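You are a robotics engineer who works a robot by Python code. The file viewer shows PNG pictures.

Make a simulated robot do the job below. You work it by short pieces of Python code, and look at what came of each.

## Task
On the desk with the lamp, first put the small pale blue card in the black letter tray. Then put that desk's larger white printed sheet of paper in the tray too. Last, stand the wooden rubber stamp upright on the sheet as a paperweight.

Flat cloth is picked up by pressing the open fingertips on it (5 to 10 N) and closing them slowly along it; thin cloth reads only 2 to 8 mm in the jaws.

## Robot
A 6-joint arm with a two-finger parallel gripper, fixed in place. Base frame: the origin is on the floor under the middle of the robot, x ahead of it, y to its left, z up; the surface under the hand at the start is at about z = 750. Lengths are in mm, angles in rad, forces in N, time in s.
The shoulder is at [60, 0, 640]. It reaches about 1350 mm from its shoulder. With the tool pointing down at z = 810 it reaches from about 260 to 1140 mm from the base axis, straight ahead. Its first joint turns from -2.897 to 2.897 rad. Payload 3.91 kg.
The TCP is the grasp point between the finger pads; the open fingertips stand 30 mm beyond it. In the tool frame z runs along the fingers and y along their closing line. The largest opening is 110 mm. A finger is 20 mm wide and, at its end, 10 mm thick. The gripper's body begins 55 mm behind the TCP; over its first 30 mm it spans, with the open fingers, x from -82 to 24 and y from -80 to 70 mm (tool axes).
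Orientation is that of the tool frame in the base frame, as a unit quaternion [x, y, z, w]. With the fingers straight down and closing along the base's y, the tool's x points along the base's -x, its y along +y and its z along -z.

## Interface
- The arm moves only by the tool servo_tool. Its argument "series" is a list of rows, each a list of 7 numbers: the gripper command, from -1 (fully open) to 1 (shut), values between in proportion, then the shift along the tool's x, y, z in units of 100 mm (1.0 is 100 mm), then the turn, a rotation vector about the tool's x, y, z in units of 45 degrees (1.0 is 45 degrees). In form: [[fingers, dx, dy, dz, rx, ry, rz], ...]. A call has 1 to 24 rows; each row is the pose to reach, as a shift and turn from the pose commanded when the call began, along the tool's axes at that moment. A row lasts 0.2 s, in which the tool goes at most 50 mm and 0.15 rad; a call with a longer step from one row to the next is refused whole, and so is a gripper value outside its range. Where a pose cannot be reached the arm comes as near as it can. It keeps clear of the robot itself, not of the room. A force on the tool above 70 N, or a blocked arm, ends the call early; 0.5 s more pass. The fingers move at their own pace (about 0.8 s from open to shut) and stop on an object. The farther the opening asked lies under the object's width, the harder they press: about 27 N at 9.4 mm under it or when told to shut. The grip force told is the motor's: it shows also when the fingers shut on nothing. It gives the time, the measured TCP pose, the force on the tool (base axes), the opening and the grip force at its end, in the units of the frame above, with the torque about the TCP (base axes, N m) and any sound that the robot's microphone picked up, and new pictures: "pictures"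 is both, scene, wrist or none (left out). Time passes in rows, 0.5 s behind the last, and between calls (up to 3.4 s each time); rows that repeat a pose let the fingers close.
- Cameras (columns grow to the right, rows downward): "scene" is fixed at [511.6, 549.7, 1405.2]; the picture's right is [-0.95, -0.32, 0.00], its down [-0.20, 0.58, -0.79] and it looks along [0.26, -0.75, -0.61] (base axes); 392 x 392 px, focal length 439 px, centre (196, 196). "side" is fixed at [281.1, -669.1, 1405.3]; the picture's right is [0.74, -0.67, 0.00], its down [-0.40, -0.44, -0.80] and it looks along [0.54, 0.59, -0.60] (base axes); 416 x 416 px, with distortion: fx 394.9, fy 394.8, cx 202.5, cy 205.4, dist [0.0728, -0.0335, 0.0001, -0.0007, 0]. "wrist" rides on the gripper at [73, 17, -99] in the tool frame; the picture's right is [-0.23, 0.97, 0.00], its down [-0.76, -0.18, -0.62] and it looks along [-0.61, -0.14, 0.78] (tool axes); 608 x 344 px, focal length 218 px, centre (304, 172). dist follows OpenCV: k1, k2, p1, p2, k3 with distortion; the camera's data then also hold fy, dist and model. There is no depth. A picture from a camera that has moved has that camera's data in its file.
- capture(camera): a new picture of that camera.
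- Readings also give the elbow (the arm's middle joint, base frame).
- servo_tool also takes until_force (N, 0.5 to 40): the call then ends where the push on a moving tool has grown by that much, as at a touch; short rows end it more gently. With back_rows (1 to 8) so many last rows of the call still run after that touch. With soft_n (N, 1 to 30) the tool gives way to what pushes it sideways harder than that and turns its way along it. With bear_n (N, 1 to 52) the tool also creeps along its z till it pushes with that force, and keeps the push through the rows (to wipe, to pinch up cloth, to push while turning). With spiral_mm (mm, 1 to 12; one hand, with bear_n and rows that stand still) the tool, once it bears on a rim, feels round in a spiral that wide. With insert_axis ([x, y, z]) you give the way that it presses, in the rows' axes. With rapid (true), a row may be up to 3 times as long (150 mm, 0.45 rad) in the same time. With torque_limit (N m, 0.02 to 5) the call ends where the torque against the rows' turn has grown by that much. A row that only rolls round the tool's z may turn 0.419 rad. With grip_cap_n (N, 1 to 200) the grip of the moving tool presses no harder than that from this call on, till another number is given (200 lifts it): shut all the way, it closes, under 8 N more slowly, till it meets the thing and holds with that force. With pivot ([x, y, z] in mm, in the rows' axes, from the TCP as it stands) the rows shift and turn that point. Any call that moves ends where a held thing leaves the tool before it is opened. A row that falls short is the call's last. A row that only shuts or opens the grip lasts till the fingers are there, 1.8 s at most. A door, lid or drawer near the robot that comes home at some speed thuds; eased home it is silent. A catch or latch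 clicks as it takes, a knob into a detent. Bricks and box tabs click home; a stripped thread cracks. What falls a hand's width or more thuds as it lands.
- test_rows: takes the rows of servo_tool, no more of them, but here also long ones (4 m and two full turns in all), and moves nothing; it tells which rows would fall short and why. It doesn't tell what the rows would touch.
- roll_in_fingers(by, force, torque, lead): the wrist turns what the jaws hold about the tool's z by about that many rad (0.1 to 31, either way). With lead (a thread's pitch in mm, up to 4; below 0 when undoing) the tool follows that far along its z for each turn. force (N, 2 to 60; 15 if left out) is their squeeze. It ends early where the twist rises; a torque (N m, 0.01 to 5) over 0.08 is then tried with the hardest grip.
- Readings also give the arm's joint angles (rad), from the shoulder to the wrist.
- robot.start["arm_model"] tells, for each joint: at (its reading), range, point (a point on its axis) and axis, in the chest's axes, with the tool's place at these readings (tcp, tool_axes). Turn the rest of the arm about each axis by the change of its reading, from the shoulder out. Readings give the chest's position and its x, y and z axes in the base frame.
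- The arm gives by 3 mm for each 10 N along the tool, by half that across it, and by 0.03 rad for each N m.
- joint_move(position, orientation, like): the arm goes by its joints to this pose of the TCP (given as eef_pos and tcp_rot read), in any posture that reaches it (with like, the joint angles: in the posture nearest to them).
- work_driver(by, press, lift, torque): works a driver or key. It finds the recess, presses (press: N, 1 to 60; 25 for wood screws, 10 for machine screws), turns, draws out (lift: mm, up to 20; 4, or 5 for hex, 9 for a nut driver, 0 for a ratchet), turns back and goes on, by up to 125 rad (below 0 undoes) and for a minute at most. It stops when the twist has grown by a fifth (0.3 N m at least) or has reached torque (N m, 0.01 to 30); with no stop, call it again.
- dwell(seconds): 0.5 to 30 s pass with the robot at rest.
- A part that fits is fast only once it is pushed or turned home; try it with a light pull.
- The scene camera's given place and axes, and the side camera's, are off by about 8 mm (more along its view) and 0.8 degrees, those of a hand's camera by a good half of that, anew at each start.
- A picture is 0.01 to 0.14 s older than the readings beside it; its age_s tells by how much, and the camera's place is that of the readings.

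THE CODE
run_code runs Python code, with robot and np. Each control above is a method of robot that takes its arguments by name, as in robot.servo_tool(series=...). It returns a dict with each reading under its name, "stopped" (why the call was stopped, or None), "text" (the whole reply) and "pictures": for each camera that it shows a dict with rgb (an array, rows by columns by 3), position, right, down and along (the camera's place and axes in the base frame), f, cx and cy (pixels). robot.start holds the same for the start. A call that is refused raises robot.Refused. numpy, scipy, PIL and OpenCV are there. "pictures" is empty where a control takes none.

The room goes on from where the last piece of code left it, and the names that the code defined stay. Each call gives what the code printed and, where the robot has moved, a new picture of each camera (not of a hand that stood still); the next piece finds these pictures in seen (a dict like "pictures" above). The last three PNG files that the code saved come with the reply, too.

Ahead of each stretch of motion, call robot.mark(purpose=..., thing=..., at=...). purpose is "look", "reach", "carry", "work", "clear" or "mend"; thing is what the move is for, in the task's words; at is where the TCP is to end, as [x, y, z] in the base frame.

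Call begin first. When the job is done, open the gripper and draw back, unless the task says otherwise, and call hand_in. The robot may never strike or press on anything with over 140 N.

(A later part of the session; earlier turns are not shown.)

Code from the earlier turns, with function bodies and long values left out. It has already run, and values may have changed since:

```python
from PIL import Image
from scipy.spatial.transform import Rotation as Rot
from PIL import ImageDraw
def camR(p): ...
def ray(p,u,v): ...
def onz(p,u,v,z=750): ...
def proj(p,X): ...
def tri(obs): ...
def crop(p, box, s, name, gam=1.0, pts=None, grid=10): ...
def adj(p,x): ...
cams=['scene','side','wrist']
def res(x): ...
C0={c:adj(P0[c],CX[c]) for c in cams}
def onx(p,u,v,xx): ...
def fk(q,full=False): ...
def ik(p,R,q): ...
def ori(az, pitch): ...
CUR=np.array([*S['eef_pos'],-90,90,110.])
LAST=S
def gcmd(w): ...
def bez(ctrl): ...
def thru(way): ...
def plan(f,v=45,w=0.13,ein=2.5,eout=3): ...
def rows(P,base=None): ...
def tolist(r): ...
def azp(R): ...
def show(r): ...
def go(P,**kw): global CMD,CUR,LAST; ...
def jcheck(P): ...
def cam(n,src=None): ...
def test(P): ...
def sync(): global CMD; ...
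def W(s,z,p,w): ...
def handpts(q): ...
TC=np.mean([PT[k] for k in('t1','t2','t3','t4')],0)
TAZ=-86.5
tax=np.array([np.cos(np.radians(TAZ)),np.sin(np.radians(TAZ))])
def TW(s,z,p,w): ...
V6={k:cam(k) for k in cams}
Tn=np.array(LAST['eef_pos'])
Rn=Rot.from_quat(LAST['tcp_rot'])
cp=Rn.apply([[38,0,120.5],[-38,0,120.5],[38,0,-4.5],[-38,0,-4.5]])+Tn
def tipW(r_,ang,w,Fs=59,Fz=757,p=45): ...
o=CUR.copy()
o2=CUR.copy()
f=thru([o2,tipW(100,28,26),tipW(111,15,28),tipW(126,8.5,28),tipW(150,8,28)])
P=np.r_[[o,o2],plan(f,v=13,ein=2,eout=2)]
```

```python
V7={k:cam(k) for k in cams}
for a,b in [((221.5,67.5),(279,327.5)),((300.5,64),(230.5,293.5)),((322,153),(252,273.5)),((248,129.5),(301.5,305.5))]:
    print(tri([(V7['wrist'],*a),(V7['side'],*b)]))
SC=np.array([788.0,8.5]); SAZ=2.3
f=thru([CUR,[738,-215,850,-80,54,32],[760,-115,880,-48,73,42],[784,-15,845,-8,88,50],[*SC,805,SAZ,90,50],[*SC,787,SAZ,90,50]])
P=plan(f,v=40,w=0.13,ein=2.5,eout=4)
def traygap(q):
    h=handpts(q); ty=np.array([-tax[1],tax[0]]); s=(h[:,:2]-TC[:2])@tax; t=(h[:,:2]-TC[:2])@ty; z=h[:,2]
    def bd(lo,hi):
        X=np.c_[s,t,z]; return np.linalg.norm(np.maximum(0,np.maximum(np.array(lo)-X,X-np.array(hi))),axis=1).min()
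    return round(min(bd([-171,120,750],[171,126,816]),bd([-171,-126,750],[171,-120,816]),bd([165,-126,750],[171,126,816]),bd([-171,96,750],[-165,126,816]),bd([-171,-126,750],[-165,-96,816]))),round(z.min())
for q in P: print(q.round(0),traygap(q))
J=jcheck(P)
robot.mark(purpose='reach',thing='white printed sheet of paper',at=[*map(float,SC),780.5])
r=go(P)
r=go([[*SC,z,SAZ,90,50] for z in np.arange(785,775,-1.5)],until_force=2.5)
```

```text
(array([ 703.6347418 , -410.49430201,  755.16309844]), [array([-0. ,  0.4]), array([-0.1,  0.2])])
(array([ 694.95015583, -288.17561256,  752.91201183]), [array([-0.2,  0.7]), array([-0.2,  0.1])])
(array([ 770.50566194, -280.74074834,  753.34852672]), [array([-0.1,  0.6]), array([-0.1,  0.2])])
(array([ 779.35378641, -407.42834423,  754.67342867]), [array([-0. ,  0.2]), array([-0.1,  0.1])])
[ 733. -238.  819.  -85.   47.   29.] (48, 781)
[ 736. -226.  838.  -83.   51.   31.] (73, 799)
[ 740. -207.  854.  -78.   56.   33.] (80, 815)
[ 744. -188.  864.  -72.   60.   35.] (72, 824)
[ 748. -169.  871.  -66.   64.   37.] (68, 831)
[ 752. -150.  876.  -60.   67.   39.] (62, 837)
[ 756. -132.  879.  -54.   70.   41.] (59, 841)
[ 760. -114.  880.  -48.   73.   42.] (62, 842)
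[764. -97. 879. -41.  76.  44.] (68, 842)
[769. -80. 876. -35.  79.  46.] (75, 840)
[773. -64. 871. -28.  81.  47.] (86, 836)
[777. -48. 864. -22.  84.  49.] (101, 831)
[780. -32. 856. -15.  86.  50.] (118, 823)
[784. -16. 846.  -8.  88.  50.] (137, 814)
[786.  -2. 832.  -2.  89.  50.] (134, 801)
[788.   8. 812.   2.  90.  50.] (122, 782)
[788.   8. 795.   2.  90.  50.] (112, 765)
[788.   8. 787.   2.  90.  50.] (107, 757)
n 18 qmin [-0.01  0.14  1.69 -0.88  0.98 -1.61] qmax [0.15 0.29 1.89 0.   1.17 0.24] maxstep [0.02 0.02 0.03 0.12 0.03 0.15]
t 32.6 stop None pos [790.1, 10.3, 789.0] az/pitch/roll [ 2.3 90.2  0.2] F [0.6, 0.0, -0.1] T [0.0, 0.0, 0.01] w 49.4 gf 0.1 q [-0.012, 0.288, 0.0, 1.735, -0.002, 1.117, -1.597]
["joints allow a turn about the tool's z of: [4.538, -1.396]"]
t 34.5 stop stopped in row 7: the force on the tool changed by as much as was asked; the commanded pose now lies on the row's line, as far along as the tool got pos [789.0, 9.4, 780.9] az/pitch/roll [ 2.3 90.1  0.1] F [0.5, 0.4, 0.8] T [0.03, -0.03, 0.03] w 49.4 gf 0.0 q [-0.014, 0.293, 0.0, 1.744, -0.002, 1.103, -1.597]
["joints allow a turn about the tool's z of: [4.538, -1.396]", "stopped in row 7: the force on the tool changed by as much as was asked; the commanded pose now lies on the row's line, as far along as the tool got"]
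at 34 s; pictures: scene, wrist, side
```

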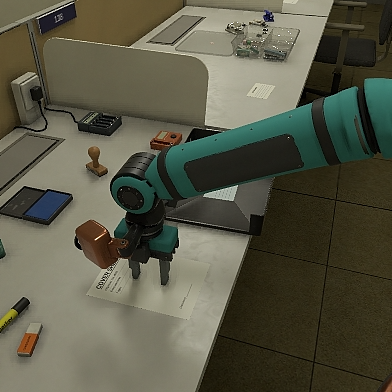

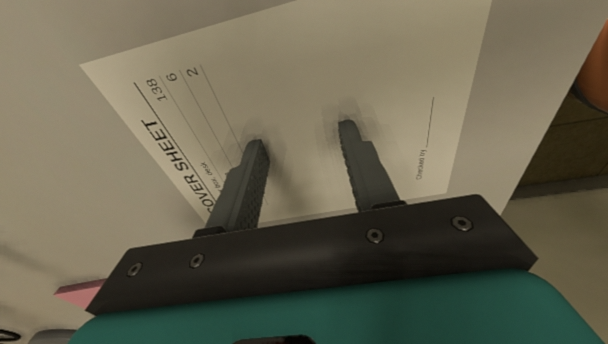

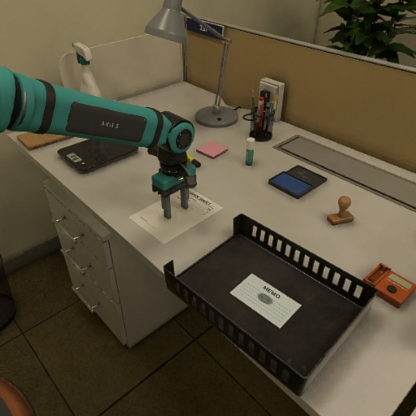

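```python
V8={k:cam(k) for k in cams}
print([onz(V8['wrist'],u,v,750.5).round(1) for u,v in [(79,64.5),(447,193)]])
CUR[:]=[*SC,780.8,SAZ,90,50]; CMD=[CUR[:3].copy(),ori(SAZ,90)]
END=np.array([686.7,201.5,780.8,-17,90,50.])
P=plan(bez([CUR,END]),v=12.5,w=0.08,ein=3,eout=3)
P=np.r_[[CUR,CUR],P]; print(len(P)); assert len(P)<=24
robot.mark(purpose='work',thing='white printed sheet of paper',at=[686.7,201.5,780.5])
r=go(P,bear_n=4.5)
```

```text
[array([895.5, -60.7, 750.5]), array([684.2,  77.1, 750.5])]
23
t 39.5 stop None pos [687.8, 203.2, 779.3] az/pitch/roll [-17.   90.    0.2] F [0.0, -1.3, 4.5] T [0.01, 0.01, -0.02] w 49.4 gf 0.2 q [-0.314, 0.188, 0.0, 1.888, -0.003, 1.063, -0.958]
["joints allow a turn about the tool's z of: [3.84, -1.92]"]
at 39 s; pictures: scene, wrist, side
```

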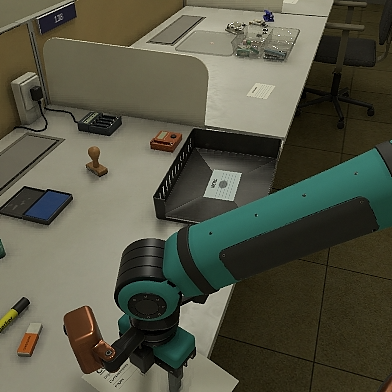

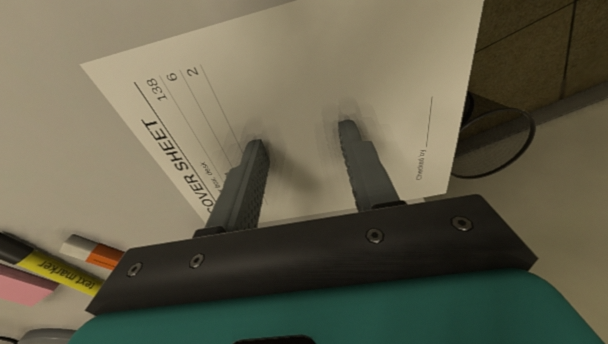

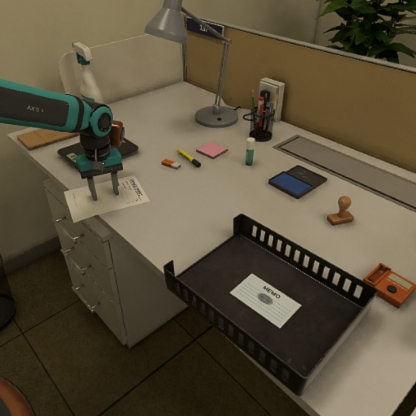

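```python
V9={k:cam(k) for k in cams}
AZ=-17; ax=np.array([np.cos(np.radians(AZ)),np.sin(np.radians(AZ))]); ay=np.array([-ax[1],ax[0]])
Tn=np.array(LAST['eef_pos'])
sp=np.array([[*(Tn[:2]+a*ax+b*ay),750.5] for a,b in[(-104,-74),(-104,0),(-104,73),(104,-74),(104,73)]]); print(sp.round(1))
crop(V9['wrist'],(380,0,560,220),4,'a.png',0.8,sp)
crop(V9['side'],(40,160,170,240),10,'b.png',0.8,sp)
crop(V9['scene'],(160,330,270,392),10,'c.png',0.8,sp)
```

```text
[[566.7 162.8 750.5]
 [588.3 233.6 750.5]
 [609.7 303.4 750.5]
 [765.6 102.  750.5]
 [808.6 242.6 750.5]]
at 39 s; pictures: a.png, b.png, c.png
```

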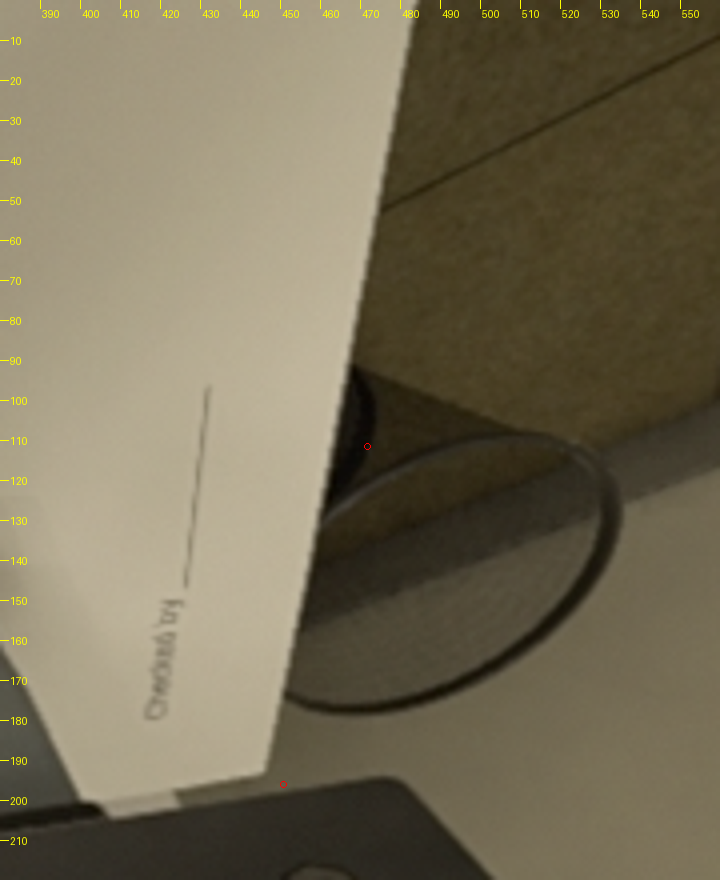

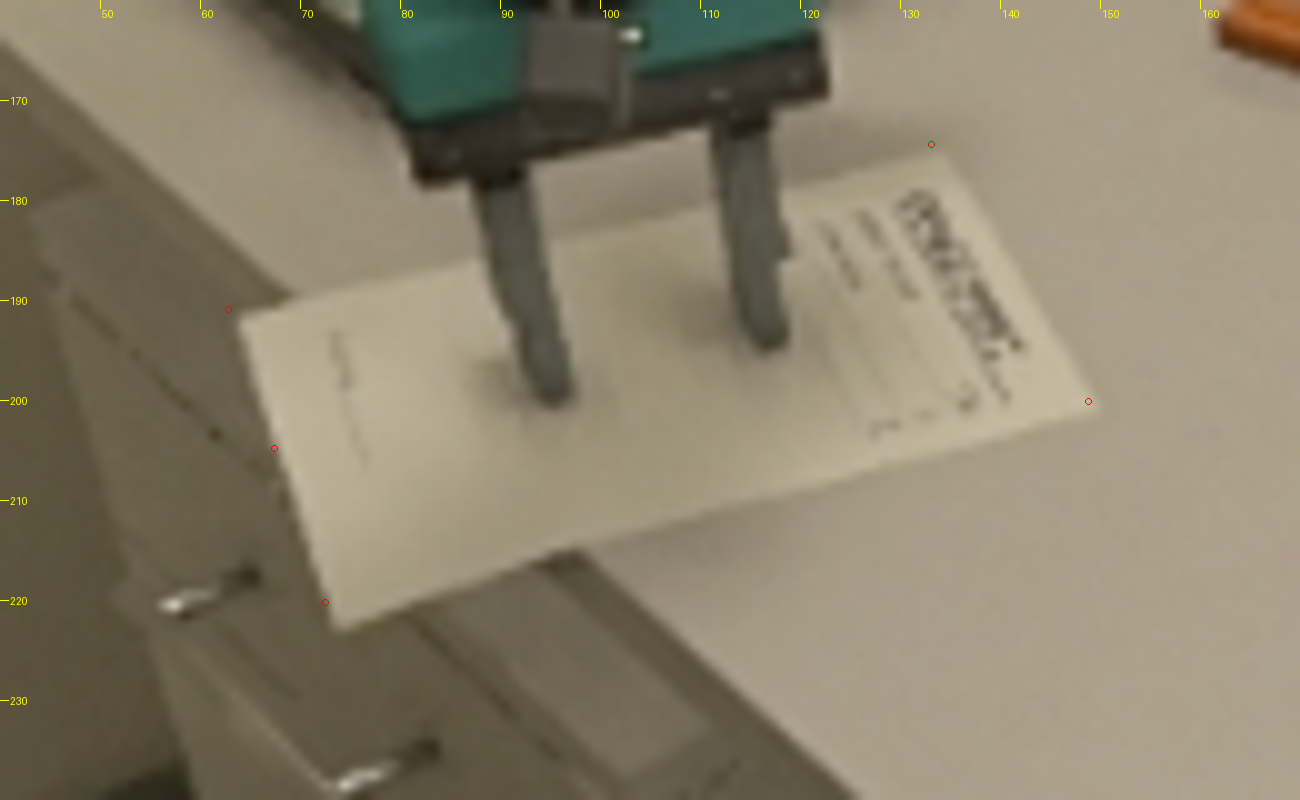

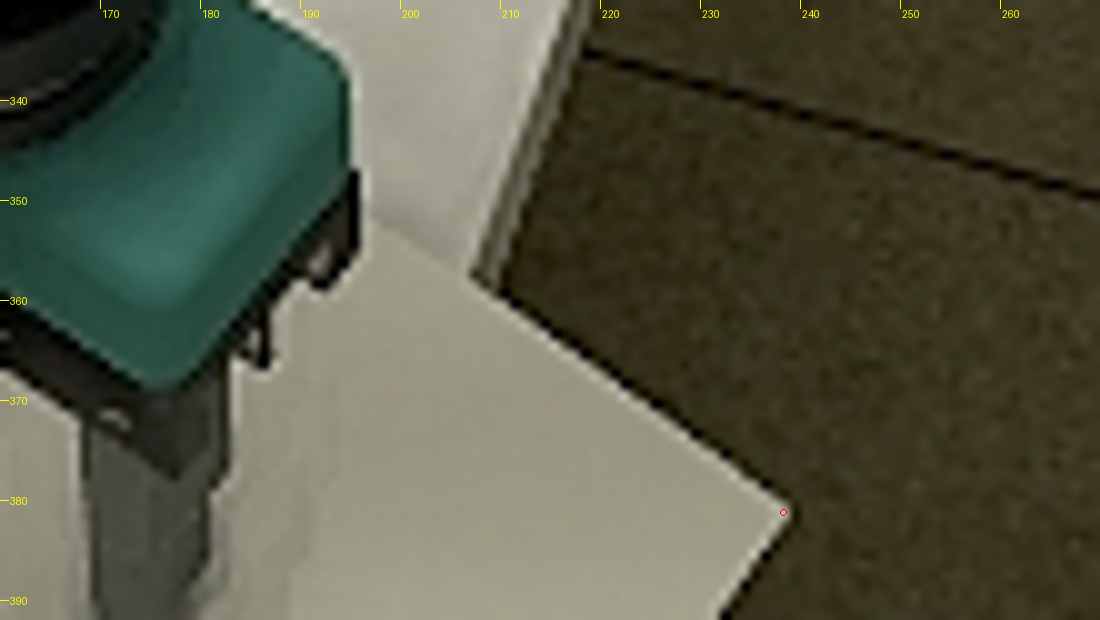

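```python
print(onz(V9['wrist'],446.3,193,750.5))
NE=np.array([589.5,232.5])
CUR[2]=LAST['eef_pos'][2]-0.1*LAST['force'][2]; CMD=[CUR[:3].copy(),ori(CUR[3],CUR[4])]
f=thru([CUR,[*CUR[:2],797,AZ,89,50],W(50,827,66,42),W(-26,805,28,37),W(-50,769,8,36),W(-46,753,2,36)])
P=plan(f,v=30,w=0.10,ein=3,eout=4)
for q in P:
    h=handpts(q); s=(h[:,:2]-NE)@ax; m=(s>-5)|(h[:,0]>622)
    print(q.round(0), round(h[m,2].min()-750) if m.any() else None)
J=jcheck(P); t=robot.test_rows(series=tolist(rows(P)))['text']; print(t)
if 'every row' in t and J[:,2].max()<2.555:
    robot.mark(purpose='reach',thing='white printed sheet of paper',at=[589.,232.7,753.])
    r=go(P)
```

```text
[612.29935715 297.8385967  750.5       ]
[687. 202. 787. -17.  90.  50.] 7
[686. 202. 803. -17.  88.  50.] 22
[676. 205. 814. -17.  83.  48.] 30
[663. 209. 822. -17.  77.  46.] 35
[649. 214. 826. -17.  71.  44.] 37
[637. 218. 827. -17.  66.  42.] 37
[625. 222. 826. -17.  60.  41.] 35
[613. 225. 824. -17.  54.  40.] 33
[601. 229. 821. -17.  49.  39.] 29
[590. 232. 818. -17.  43.  38.] 26
[580. 236. 813. -17.  37.  38.] 22
[570. 238. 808. -17.  32.  37.] 27
[562. 241. 803. -17.  26.  37.] 56
[553. 244. 794. -17.  20.  36.] 51
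[546. 246. 783. -17.  15.  36.] None
[542. 247. 772. -17.  10.  36.] None
[542. 247. 764. -17.   6.  36.] None
[544. 246. 757. -17.   3.  36.] None
[546. 246. 753. -17.   2.  36.] None
n 19 qmin [-0.82 -0.09  1.89 -1.97  0.7  -0.96] qmax [-0.31  0.18  2.53 -0.    1.33  1.13] maxstep [0.04 0.05 0.05 0.19 0.1  0.2 ]
every row is in reach
t 43.6 stop None pos [547.0, 248.7, 753.9] az/pitch/roll [-16.6   1.9   0.1] F [0.6, 0.1, 0.3] T [0.0, 0.0, -0.01] w 36.1 gf 0.1 q [-0.815, 0.127, 0.0, 2.524, -1.974, 1.33, 1.122]
["joints allow a turn about the tool's z of: [1.745, -4.014]"]
at 44 s; pictures: scene, wrist, side
```

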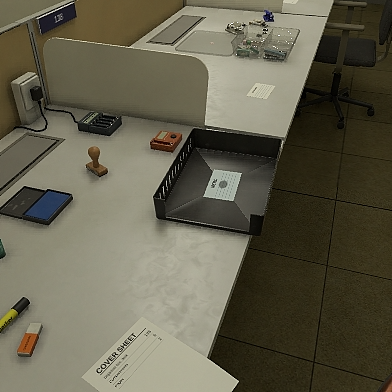

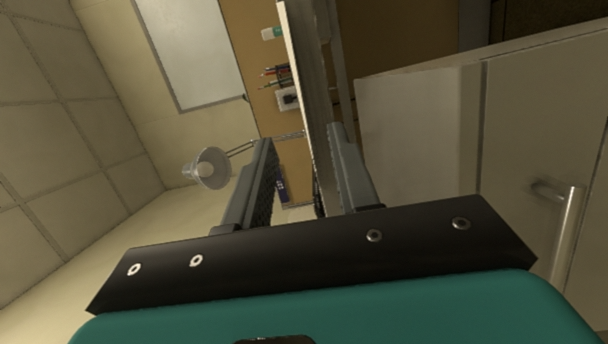

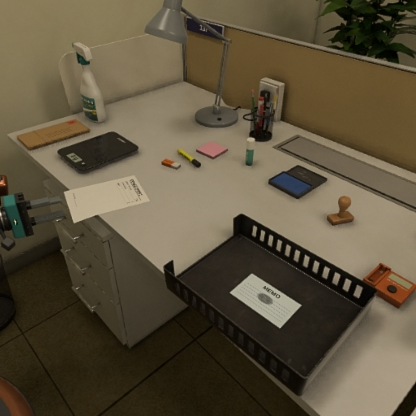

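```python
P=plan(bez([CUR,W(-22,752,2,34),W(-1.5,751.7,2,28)]),v=13,ein=2,eout=3)
P=np.r_[P,[W(-1.5,751.7,2,w) for w in (15,6,0,0)]]
robot.mark(purpose='reach',thing='white printed sheet of paper',at=[589.,233.,752.5])
r=go(P)
V10={k:cam(k) for k in cams}
crop(V10['wrist'],(240,0,360,230),5,'a.png',0.6)
crop(V10['side'],(0,165,160,245),8,'b.png',0.8)
```

```text
t 46.4 stop None pos [588.7, 234.5, 750.1] az/pitch/roll [-16.9   1.7   0.1] F [0.3, -1.0, 0.2] T [0.0, 0.0, -0.01] w 1.5 gf 26.6 q [-0.726, 0.161, 0.0, 2.484, -2.053, 1.293, 1.134]
['mean force: [-0.06, 0.13, -0.03]', "joints allow a turn about the tool's z of: [1.745, -4.014]"]
at 46 s; pictures: scene, wrist, side, a.png, b.png
```

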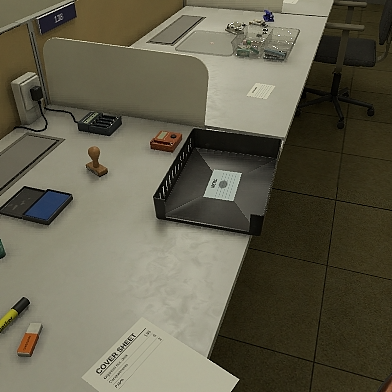

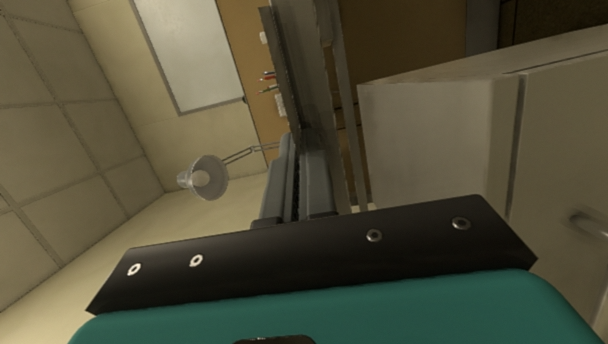

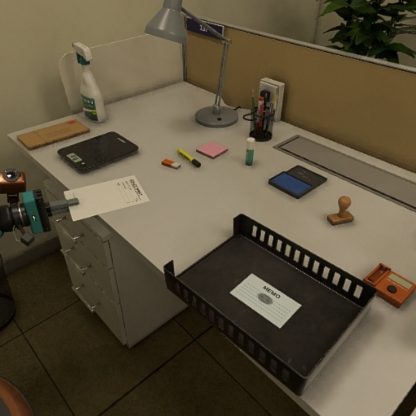

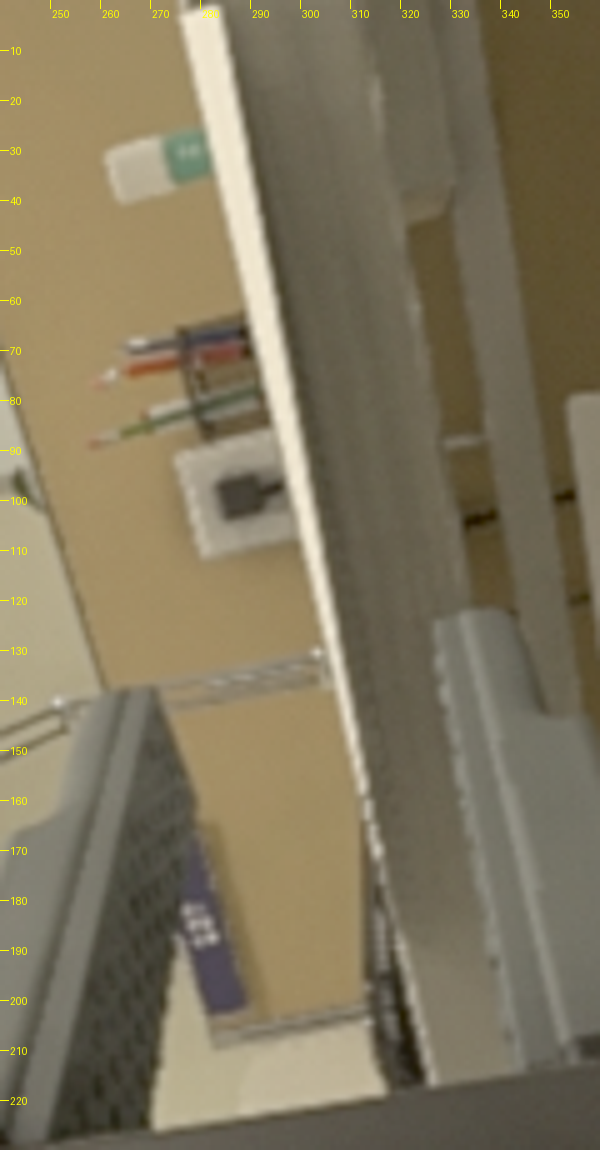

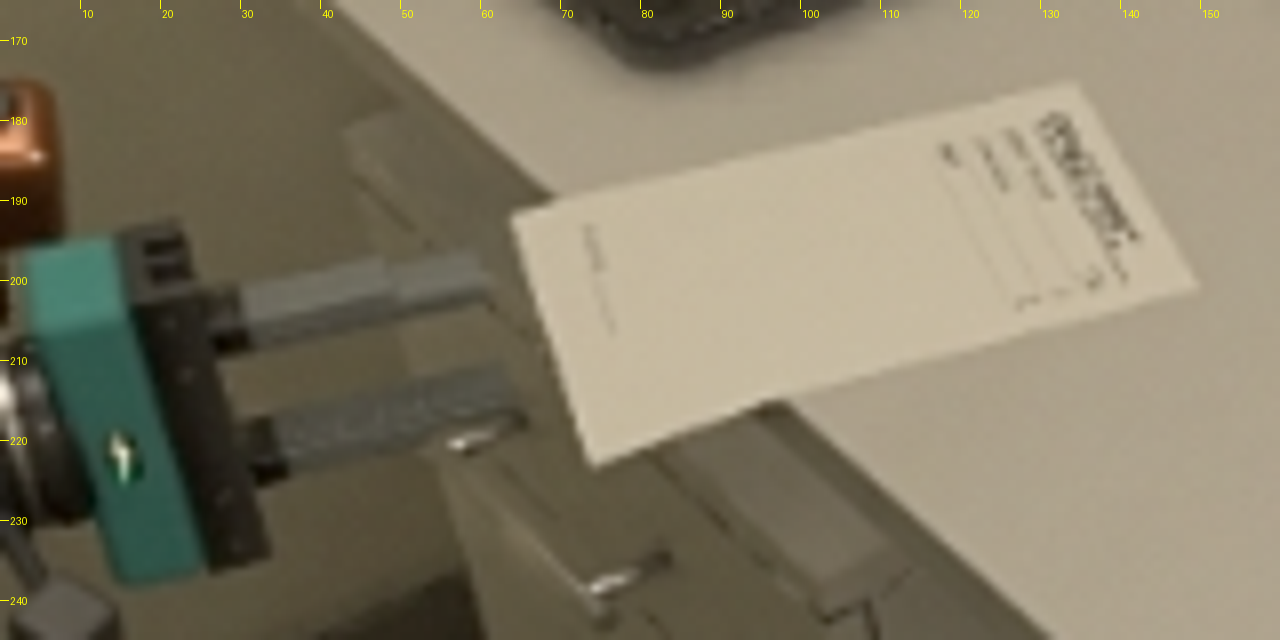

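```python
f=thru([CUR,[588,233,795,-17.5,4,0],[607,212,890,-23,10,0],[650,110,985,-42,17,0],[705,-130,1025,-72,23,0],TW(-50,1027,25,0),TW(20,1020,25,0)])
P=plan(f,v=38,w=0.10,ein=4,eout=5)
for q in P:
    h=handpts(q); m=h[:,0]>618
    print(q.round(0), round(h[m,2].min()-750) if m.any() else None)
J=jcheck(P); t=robot.test_rows(series=tolist(rows(P[:24])))['text']; print(t)
```

```text
[588. 233. 760. -17.   2.   0.] -1
[588. 233. 777. -17.   3.   0.] 15
[588. 233. 801. -18.   4.   0.] 39
[592. 229. 834. -19.   6.   0.] 71
[601. 220. 869. -21.   9.   0.] 105
[611. 206. 902. -24.  11.   0.] 137
[621. 185. 931. -29.  13.   0.] 165
[632. 160. 956. -33.  15.   0.] 189
[643. 130. 976. -39.  16.   0.] 208
[654.  97. 989. -44.  18.   0.] 221
[664.  63. 999. -49.  19.   0.] 200
[ 672.   27. 1007.  -54.   20.    0.] 210
[ 680.   -9. 1013.  -58.   21.    0.] 217
[ 688.  -45. 1019.  -63.   21.    0.] 224
[ 695.  -81. 1022.  -67.   22.    0.] 228
[ 702. -117. 1025.  -71.   23.    0.] 231
[ 710. -154. 1025.  -75.   23.    0.] 233
[ 718. -190. 1026.  -79.   24.    0.] 235
[ 725. -227. 1027.  -83.   25.    0.] 236
[ 731. -264. 1027.  -86.   25.    0.] 237
[ 735. -297. 1027.  -86.   25.    0.] 237
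[ 737. -324. 1025.  -86.   25.    0.] 235
[ 738. -344. 1023.  -86.   25.    0.] 233
[ 739. -358. 1021.  -86.   25.    0.] 231
[ 739. -364. 1020.  -86.   25.    0.] 230
n 25 qmin [-0.72 -0.1   1.68 -2.05  1.07  0.14] qmax [ 0.26  0.18  2.48 -1.19  1.28  1.12] maxstep [0.06 0.06 0.06 0.1  0.05 0.12]
every row is in reach
at 46 s; pictures: scene, wrist, side
```

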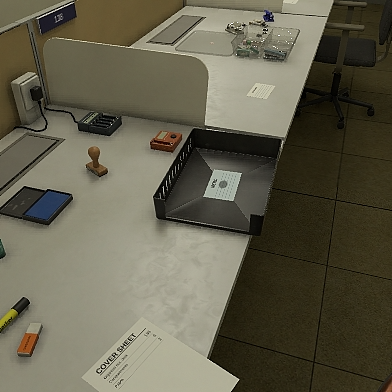

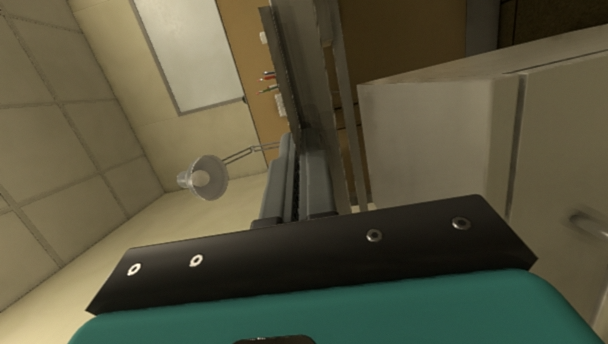

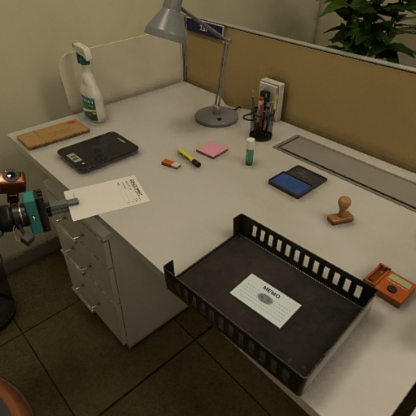

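```python
f=thru([CUR,[588,233,795,-17.5,4,0],[607,212,890,-23,10,0],[650,110,985,-42,17,0],[705,-130,1022,-72,23,0],TW(-60,1022,25,0),TW(0,1015,25,0)])
P=plan(f,v=38.5,w=0.10,ein=4,eout=5); print(len(P)); assert len(P)<=24
robot.mark(purpose='carry',thing='white printed sheet of paper',at=[float(a) for a in TW(-95,800,42,0)[:3]])
r=go(P)
```

```text
24
t 52.4 stop None pos [738.7, -344.0, 1013.6] az/pitch/roll [-86.7  25.    0.2] F [-0.1, 0.5, 0.2] T [-0.02, -0.03, 0.01] w 1.5 gf 27.2 q [0.232, 0.168, 0.0, 1.693, -1.206, 1.19, 0.154]
["joints allow a turn about the tool's z of: [2.793, -3.142]"]
at 52 s; pictures: scene, wrist, side
```

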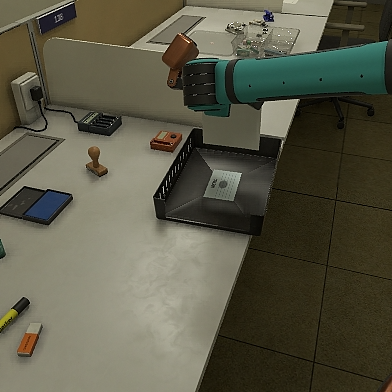

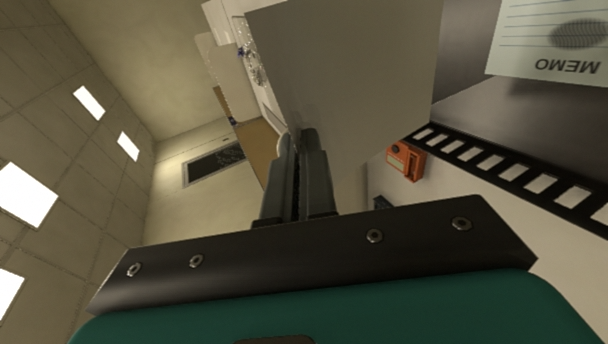

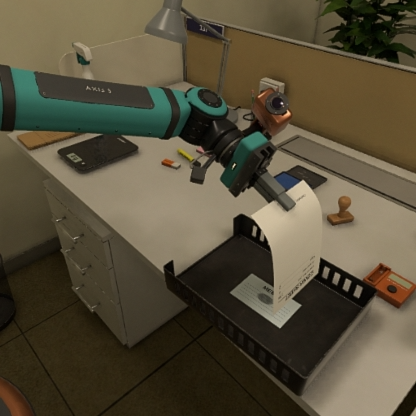

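```python
V11={k:cam(k) for k in cams}
crop(V11['side'],(230,160,350,340),6,'a.png',0.8)
crop(V11['scene'],(170,80,290,210),7,'b.png',0.8)
ty=np.array([-tax[1],tax[0]])
def st(X): X=np.array(X); return np.round([(X[:2]-TC[:2])@tax,(X[:2]-TC[:2])@ty,X[2]],1)
a=tri([(V11['side'],275.5,305.5),(V11['scene'],259.5,149)]); print(a,st(a[0]))
a=tri([(V11['side'],318,274),(V11['scene'],202,143),(V11['wrist'],430,124)]); print(a,st(a[0]))
```

```text
(array([ 669.4645328 , -411.70124199,  842.58954879]), [array([-3.1,  2.9]), array([-2.2, -2. ])]) [ 62.9 -72.5 842.6]
(array([ 814.55198503, -410.36820137,  827.01362647]), [array([ 0.9, -0.9]), array([0.5, 0.4]), array([ 0.7, -0.5])]) [ 70.4  72.4 827. ]
at 52 s; pictures: a.png, b.png
```

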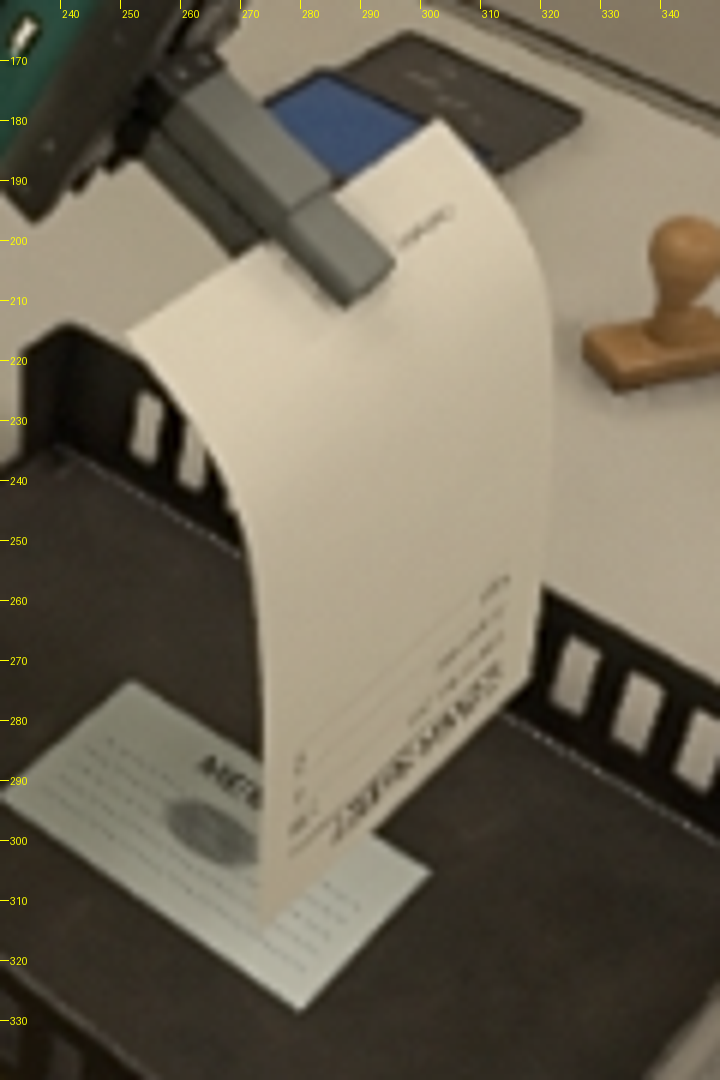

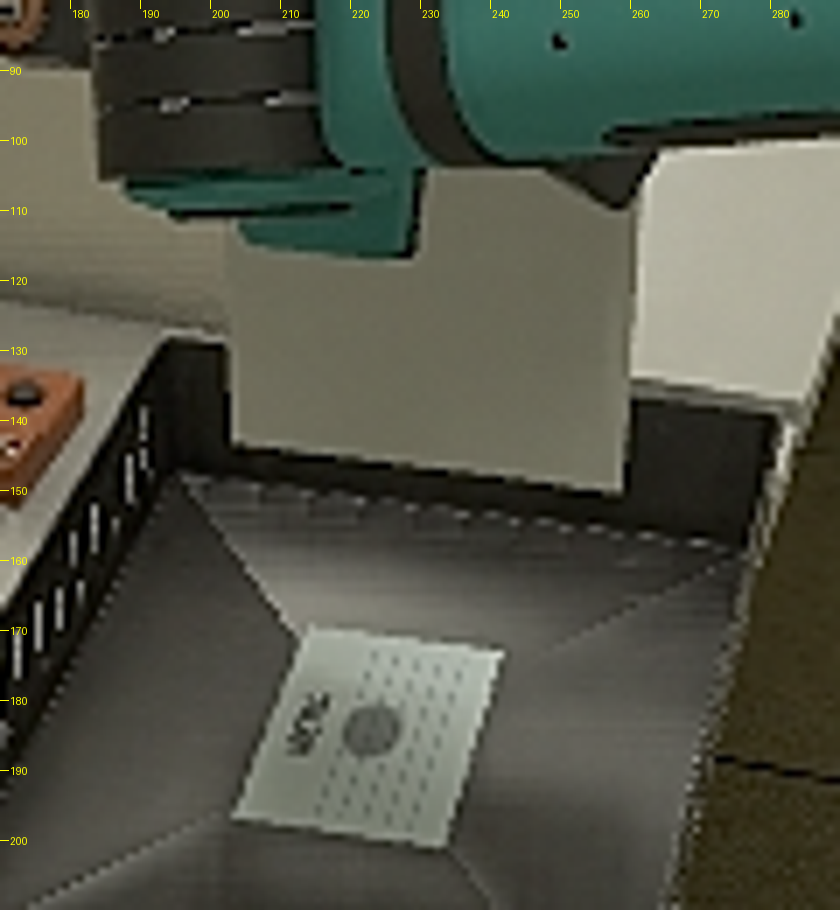

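```python
from scipy.optimize import minimize
N=18; L=182.; h=L/N; ZF=753.5
def shape(th,s0,z0):
    return s0+np.cumsum(h*np.cos(th)), z0-np.cumsum(h*np.sin(th))
wgt=np.full(N,h); wgt[-1]=h/2
def solve(th,s,z,p,c,xprev=None,Nf=None,mu=0.4):
    p=np.radians(p); s0=s+30*np.cos(p); z0=z-30*np.sin(p); kb=np.full(N,c**3/h); kb[0]*=2; kp=200.
    def E(th):
        x,zz=shape(th,s0,z0); d=np.diff(np.r_[p,th]); pen=np.maximum(0,ZF-zz)
        e=0.5*(kb*d*d).sum()+(wgt*(zz-ZF)).sum()+0.5*kp*(pen**2).sum()
        gz=wgt-kp*pen; gx=np.zeros(N)
        if xprev is not None:
            q=np.sqrt((x-xprev)**2+0.01); e+=(mu*Nf*q).sum(); gx=mu*Nf*(x-xprev)/q
        g=kb*d; g[:-1]-=(kb*d)[1:]
        g=g-h*np.sin(th)*np.cumsum(gx[::-1])[::-1]-h*np.cos(th)*np.cumsum(gz[::-1])[::-1]
        return e,g
    th=minimize(E,th,jac=True,method='BFGS').x; x,zz=shape(th,s0,z0)
    return th,x,zz,kp*np.maximum(0,ZF-zz),s0,z0
for c in (45,50,55,60):
    th,x,zz,*_=solve(np.full(N,1.2),0,1013.6,25,c); print(c,x[-1].round(),zz[-1].round(),np.degrees(th[-1]).round())
way=[[0,1015,25],[38,985,25],[52,952,25],[40,938,25],[0,925,27],[-45,890,32],[-82,845,38],[-101,797,43]]
fl=thru([TW(*w,0) for w in way]); PL=plan(fl,v=18,w=0.1,ein=2,eout=3); print(len(PL))
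img=Image.new('RGB',(1500,960),'white'); d=ImageDraw.Draw(img)
for j,(c,mu) in enumerate([(50,0.3),(50,0.9),(45,0.5),(56,0.5)]):
    ox,oy=400+(j%2)*750,460+(j//2)*480; k=1.6
    d.line([(ox-170*k,oy),(ox+167*k,oy),(ox+167*k,oy-60*k)],fill='black'); d.line([(ox-63*k,oy+3),(ox+64*k,oy+3)],fill='blue',width=3)
    th,x,zz,Nf,*_=solve(np.full(N,1.2),0,1015,25,c)
    for i,q in enumerate(fl(np.linspace(0,1,121))):
        s=(q[:2]-TC[:2])@tax; xp=x
        for it in range(3):
            th,x,zz,N2,s0,z0=solve(th,s,q[2],q[4],c,xp,Nf,mu); Nf=0.5*(Nf+N2)
        if i%8==0: d.line([(ox+a*k,oy-(b-ZF)*k) for a,b in zip(np.r_[s,s0,x],np.r_[q[2],z0,zz])],fill=(255-2*i,0,2*i))
    print(c,mu,'tip',x[-1].round())
img.save('a.png')
```

```text
45 55.0 826.0 89.0
50 61.0 828.0 88.0
55 68.0 829.0 86.0
60 76.0 831.0 84.0
20
50 0.3 tip 97.0
50 0.9 tip 97.0
45 0.5 tip 97.0
56 0.5 tip 97.0
at 52 s; pictures: a.png
```

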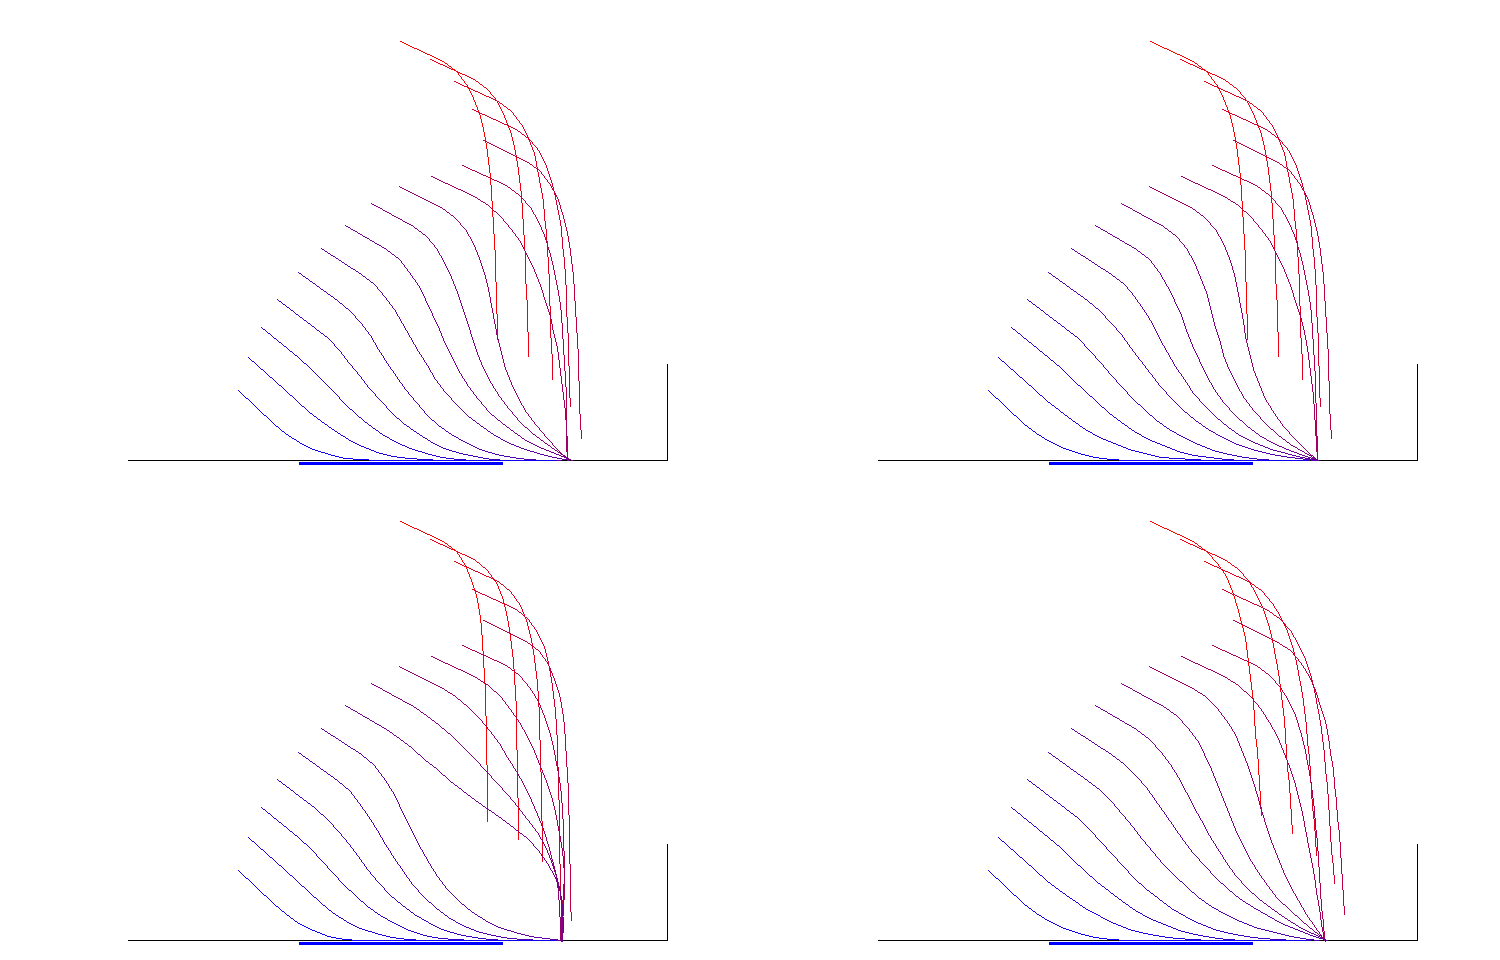

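```python
way=[[0,1015,25],[34,985,25],[47,953,25],[36,938,25],[-2,927,27],[-45,892,32],[-80,846,38],[-97,798,43]]
fl=thru([TW(*w,0) for w in way]); PL=plan(fl,v=16,w=0.1,ein=2,eout=3); print(len(PL),[traygap(q) for q in PL[-8:]]); assert len(PL)<=24
robot.mark(purpose='carry',thing='white printed sheet of paper',at=[float(a) for a in PL[-1,:3]])
r=go(PL)
```

```text
22 [(78, 849), (68, 838), (58, 825), (48, 811), (38, 796), (30, 783), (26, 775), (24, 770)]
t 57.2 stop None pos [733.8, -245.6, 798.8] az/pitch/roll [-86.4  42.8   0.1] F [-0.7, 0.1, 0.1] T [-0.04, 0.03, -0.01] w 1.5 gf 26.9 q [0.143, 0.239, 0.0, 1.916, -0.979, 1.045, 0.342]
["joints allow a turn about the tool's z of: [2.618, -3.316]"]
at 57 s; pictures: scene, wrist, side
```

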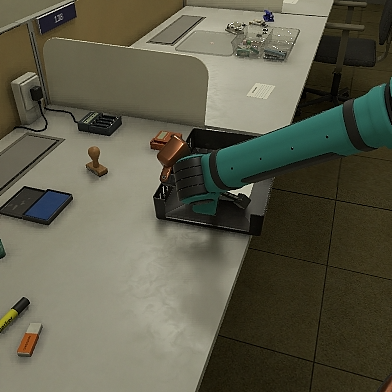

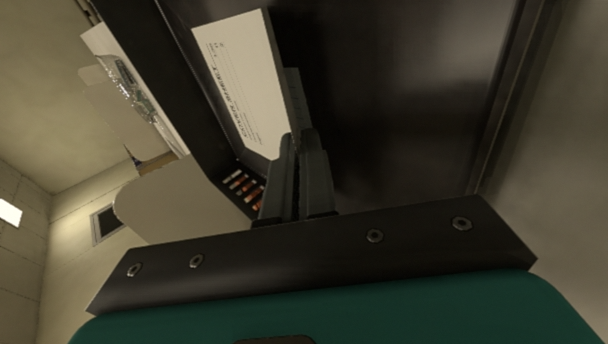

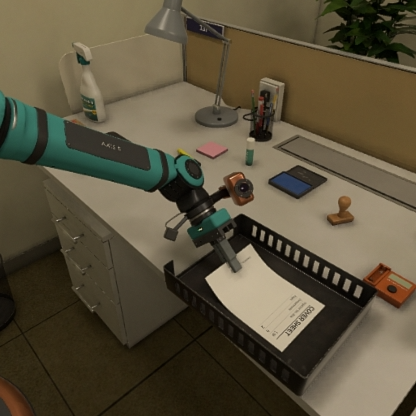

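```python
P=[TW(-97,799,43,12),TW(-98,801,43,22),TW(-104,803,43,26),TW(-114,804,43,26),TW(-126,806,43,26),TW(-135,809,43,26),TW(-139,812,43,26)]
print([traygap(np.array(q)) for q in P])
robot.mark(purpose='clear',thing='white printed sheet of paper',at=[float(a) for a in P[-1][:3]])
r=go(P)
```

```text
[(24, 767), (26, 765), (32, 766), (37, 767), (40, 769), (45, 772), (49, 775)]
t 59.7 stop None pos [729.1, -203.5, 811.8] az/pitch/roll [-86.3  42.9   0.1] F [0.4, -0.5, -0.7] T [0.05, 0.0, -0.01] w 26.1 gf 0.0 q [0.08, 0.215, 0.0, 1.922, -0.951, 1.098, 0.356]
["joints allow a turn about the tool's z of: [2.618, -3.316]"]
at 60 s; pictures: scene, wrist, side
```

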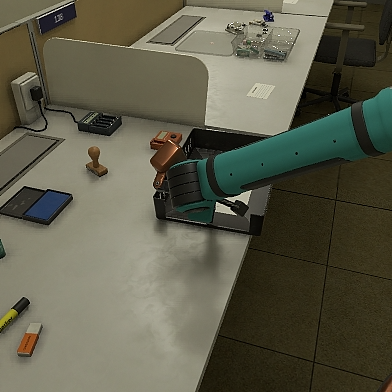

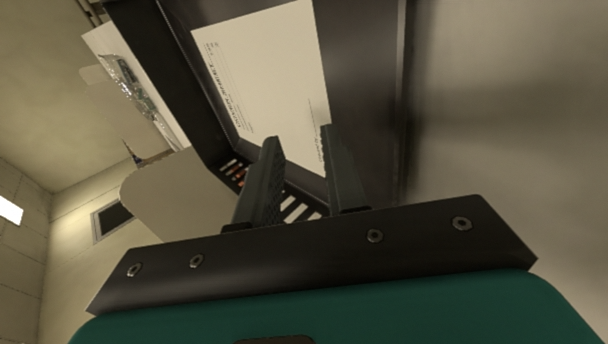

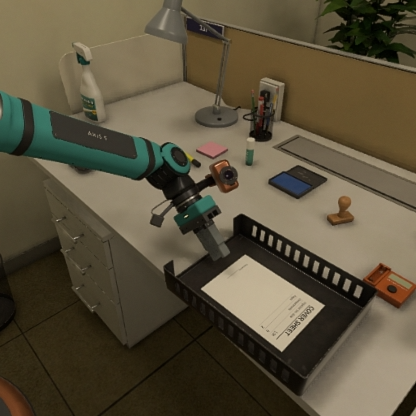

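```python
V12={k:cam(k) for k in cams}
print([st(onz(V12['side'],u,v,754.5)) for u,v in [(201.5,288.5),(245.5,254.5),(325.5,306),(282,351.5)]])
f=thru([CUR,[736,-208,855,-87.5,50,32],[790,-228,900,-93,66,48],[920,-262,902,-103,84,66],[1042,-295,860,-110,90,70]])
P=plan(f,v=40,w=0.12,ein=2.5,eout=4)
for q in P: print(q.round(0),traygap(q))
J=jcheck(P)
t=robot.test_rows(series=tolist(rows(np.r_[P,[[1080,-305,820,-110,90,70],[1080,-305,808,-110,90,70]]])))['text']; print(t)
if 'every row' in t:
    robot.mark(purpose='reach',thing='wooden rubber stamp',at=[1080.,-305.,808.])
    r=go(P)
```

```text
[array([-111.3,  -73.1,  754.5]), array([-109.8,   72.5,  754.5]), array([100.2,  71.1, 754.5]), array([ 97.2, -75.6, 754.5])]
[ 730. -206.  824.  -87.   45.   27.] (61, 786)
[ 734. -207.  849.  -87.   49.   31.] (82, 809)
[ 746. -212.  874.  -89.   55.   37.] (77, 833)
[ 767. -220.  893.  -91.   61.   43.] (67, 851)
[ 794. -229.  900.  -93.   67.   49.] (59, 859)
[ 826. -238.  901.  -96.   73.   55.] (47, 861)
[ 862. -247.  902.  -99.   78.   60.] (48, 864)
[ 898. -256.  902. -102.   82.   64.] (63, 866)
[ 934. -266.  901. -104.   85.   67.] (78, 868)
[ 969. -275.  894. -106.   87.   68.] (98, 862)
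[ 999. -283.  882. -108.   89.   69.] (118, 851)
[1021. -289.  871. -109.   90.   70.] (136, 841)
[1035. -293.  864. -110.   90.   70.] (148, 834)
[1042. -295.  860. -110.   90.   70.] (154, 830)
n 14 qmin [ 0.09  0.2   0.67 -0.91  1.1  -0.05] qmax [ 0.29  0.86  1.9  -0.    1.62  0.32] maxstep [0.03 0.08 0.13 0.14 0.05 0.11]
every row is in reach
t 63.6 stop None pos [1043.7, -293.2, 861.6] az/pitch/roll [-1.099e+02  9.000e+01  1.000e-01] F [0.8, 0.1, -0.8] T [0.03, 0.0, 0.01] w 70.3 gf 0.1 q [0.291, 0.85, 0.0, 0.665, 0.0, 1.621, 0.056]
["joints allow a turn about the tool's z of: [2.793, -2.967]"]
at 64 s; pictures: scene, wrist, side
```

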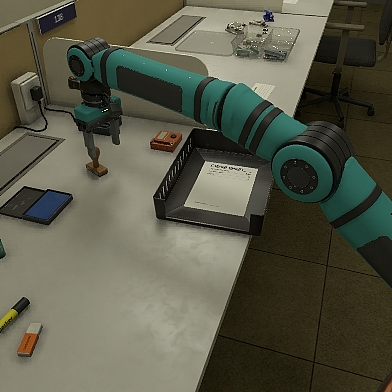

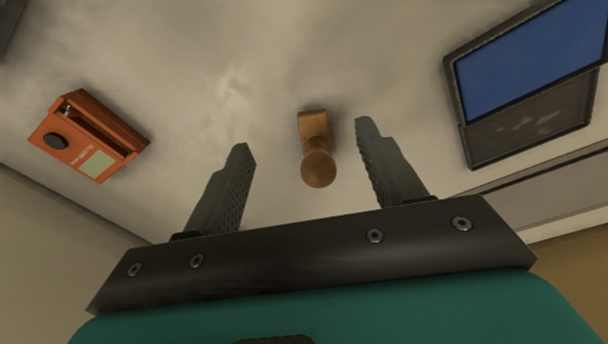

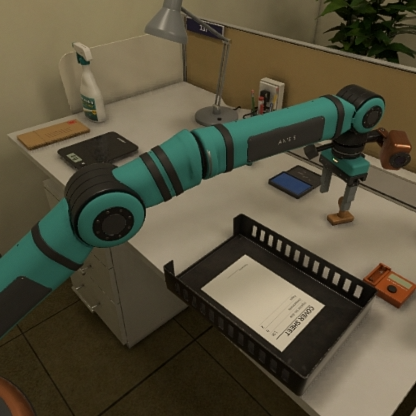

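```python
V13={k:cam(k) for k in cams}
K,e=tri([(V13['wrist'],318.5,170),(C0['scene'],94,152),(C0['side'],344.5,202.3)]); print(K,e)
print([onz(V13['wrist'],318.5,170,z).round(1) for z in (805,810,815)])
crop(V13['wrist'],(270,90,370,200),9,'a.png',0.7,[K])
crop(C0['side'],(320,190,365,232),18,'b.png',0.7,[K,[K[0],K[1],750]],grid=5)
```

```text
[1080.80397953 -304.28952459  809.77123869] [array([-1.8, -0.2]), array([-0.4,  0.1]), array([-0.2, -0.2])]
[array([1085.1, -304.8,  805. ]), array([1081.6, -303. ,  810. ]), array([1078.2, -301.2,  815. ])]
at 64 s; pictures: a.png, b.png
```

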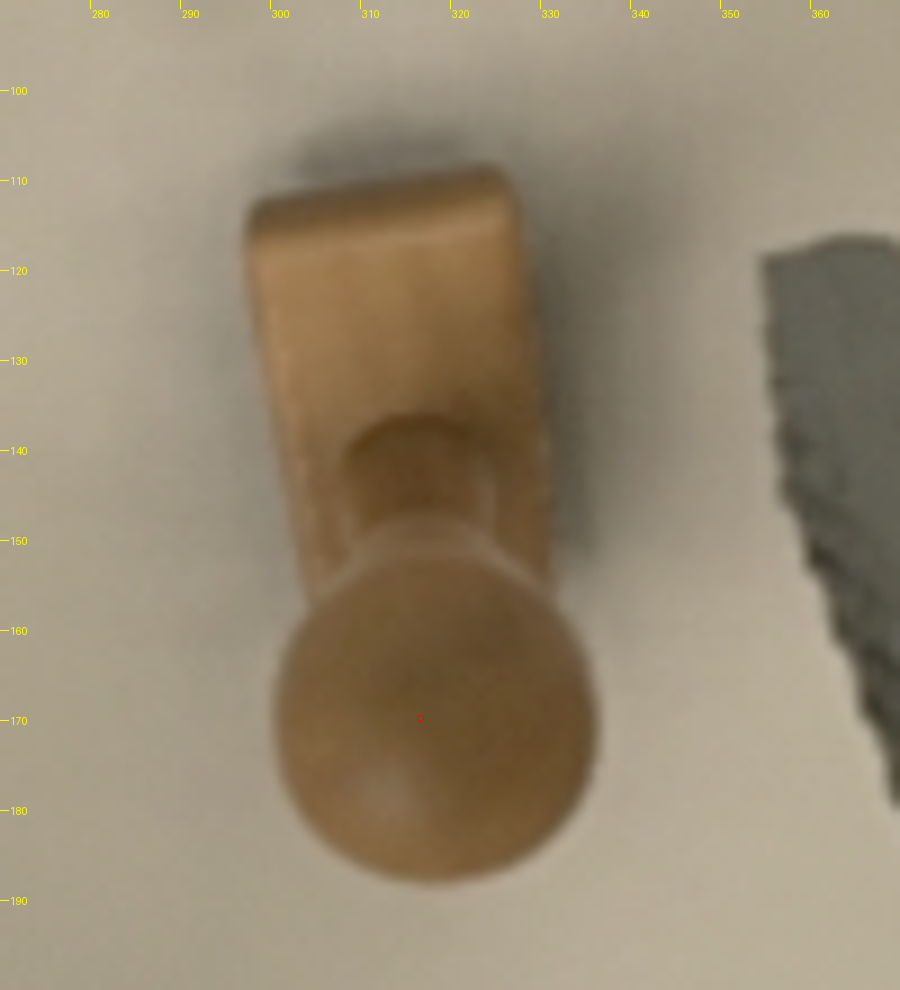

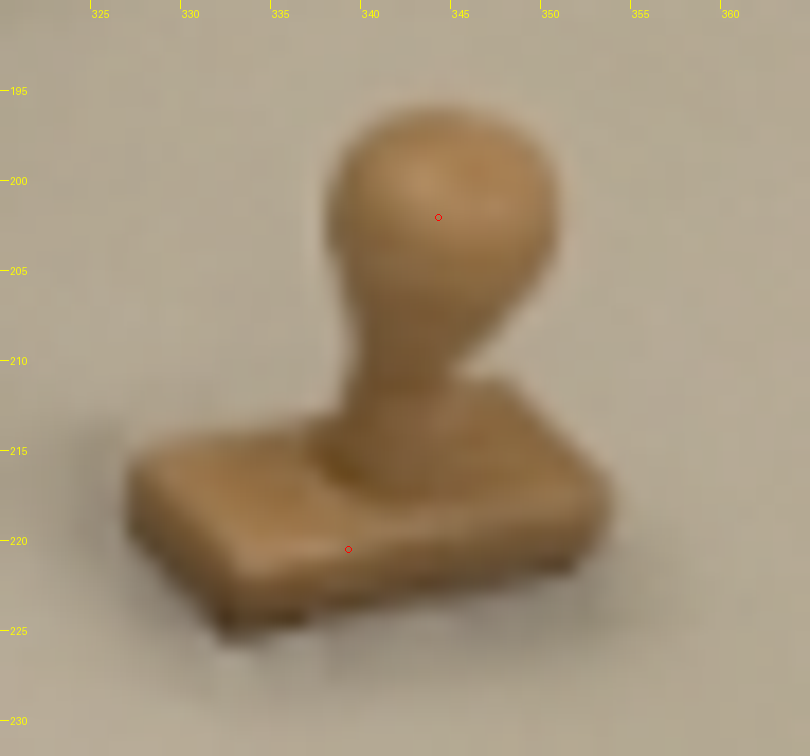

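```python
G=[1080,-304.5,811,-110,90]
P=plan(bez([CUR,[1076,-303.5,845,-110,90,66],[*G,56]]),v=16,ein=2,eout=3)
P=np.r_[P,[[*G,44],[*G,0],[*G,0]]]
robot.mark(purpose='reach',thing='wooden rubber stamp',at=[1081.,-303.5,811.])
r=go(P,grip_cap_n=20)
```

```text
t 67.0 stop None pos [1082.4, -303.6, 812.8] az/pitch/roll [-1.099e+02  9.010e+01  1.000e-01] F [-0.1, 0.3, -0.3] T [-0.02, 0.0, -0.02] w 29.9 gf 16.6 q [0.29, 0.977, 0.0, 0.51, 0.002, 1.648, 0.059]
['mean force: [0.17, -0.05, 0.07]', "joints allow a turn about the tool's z of: [2.793, -2.967]"]
at 67 s; pictures: scene, wrist, side
```

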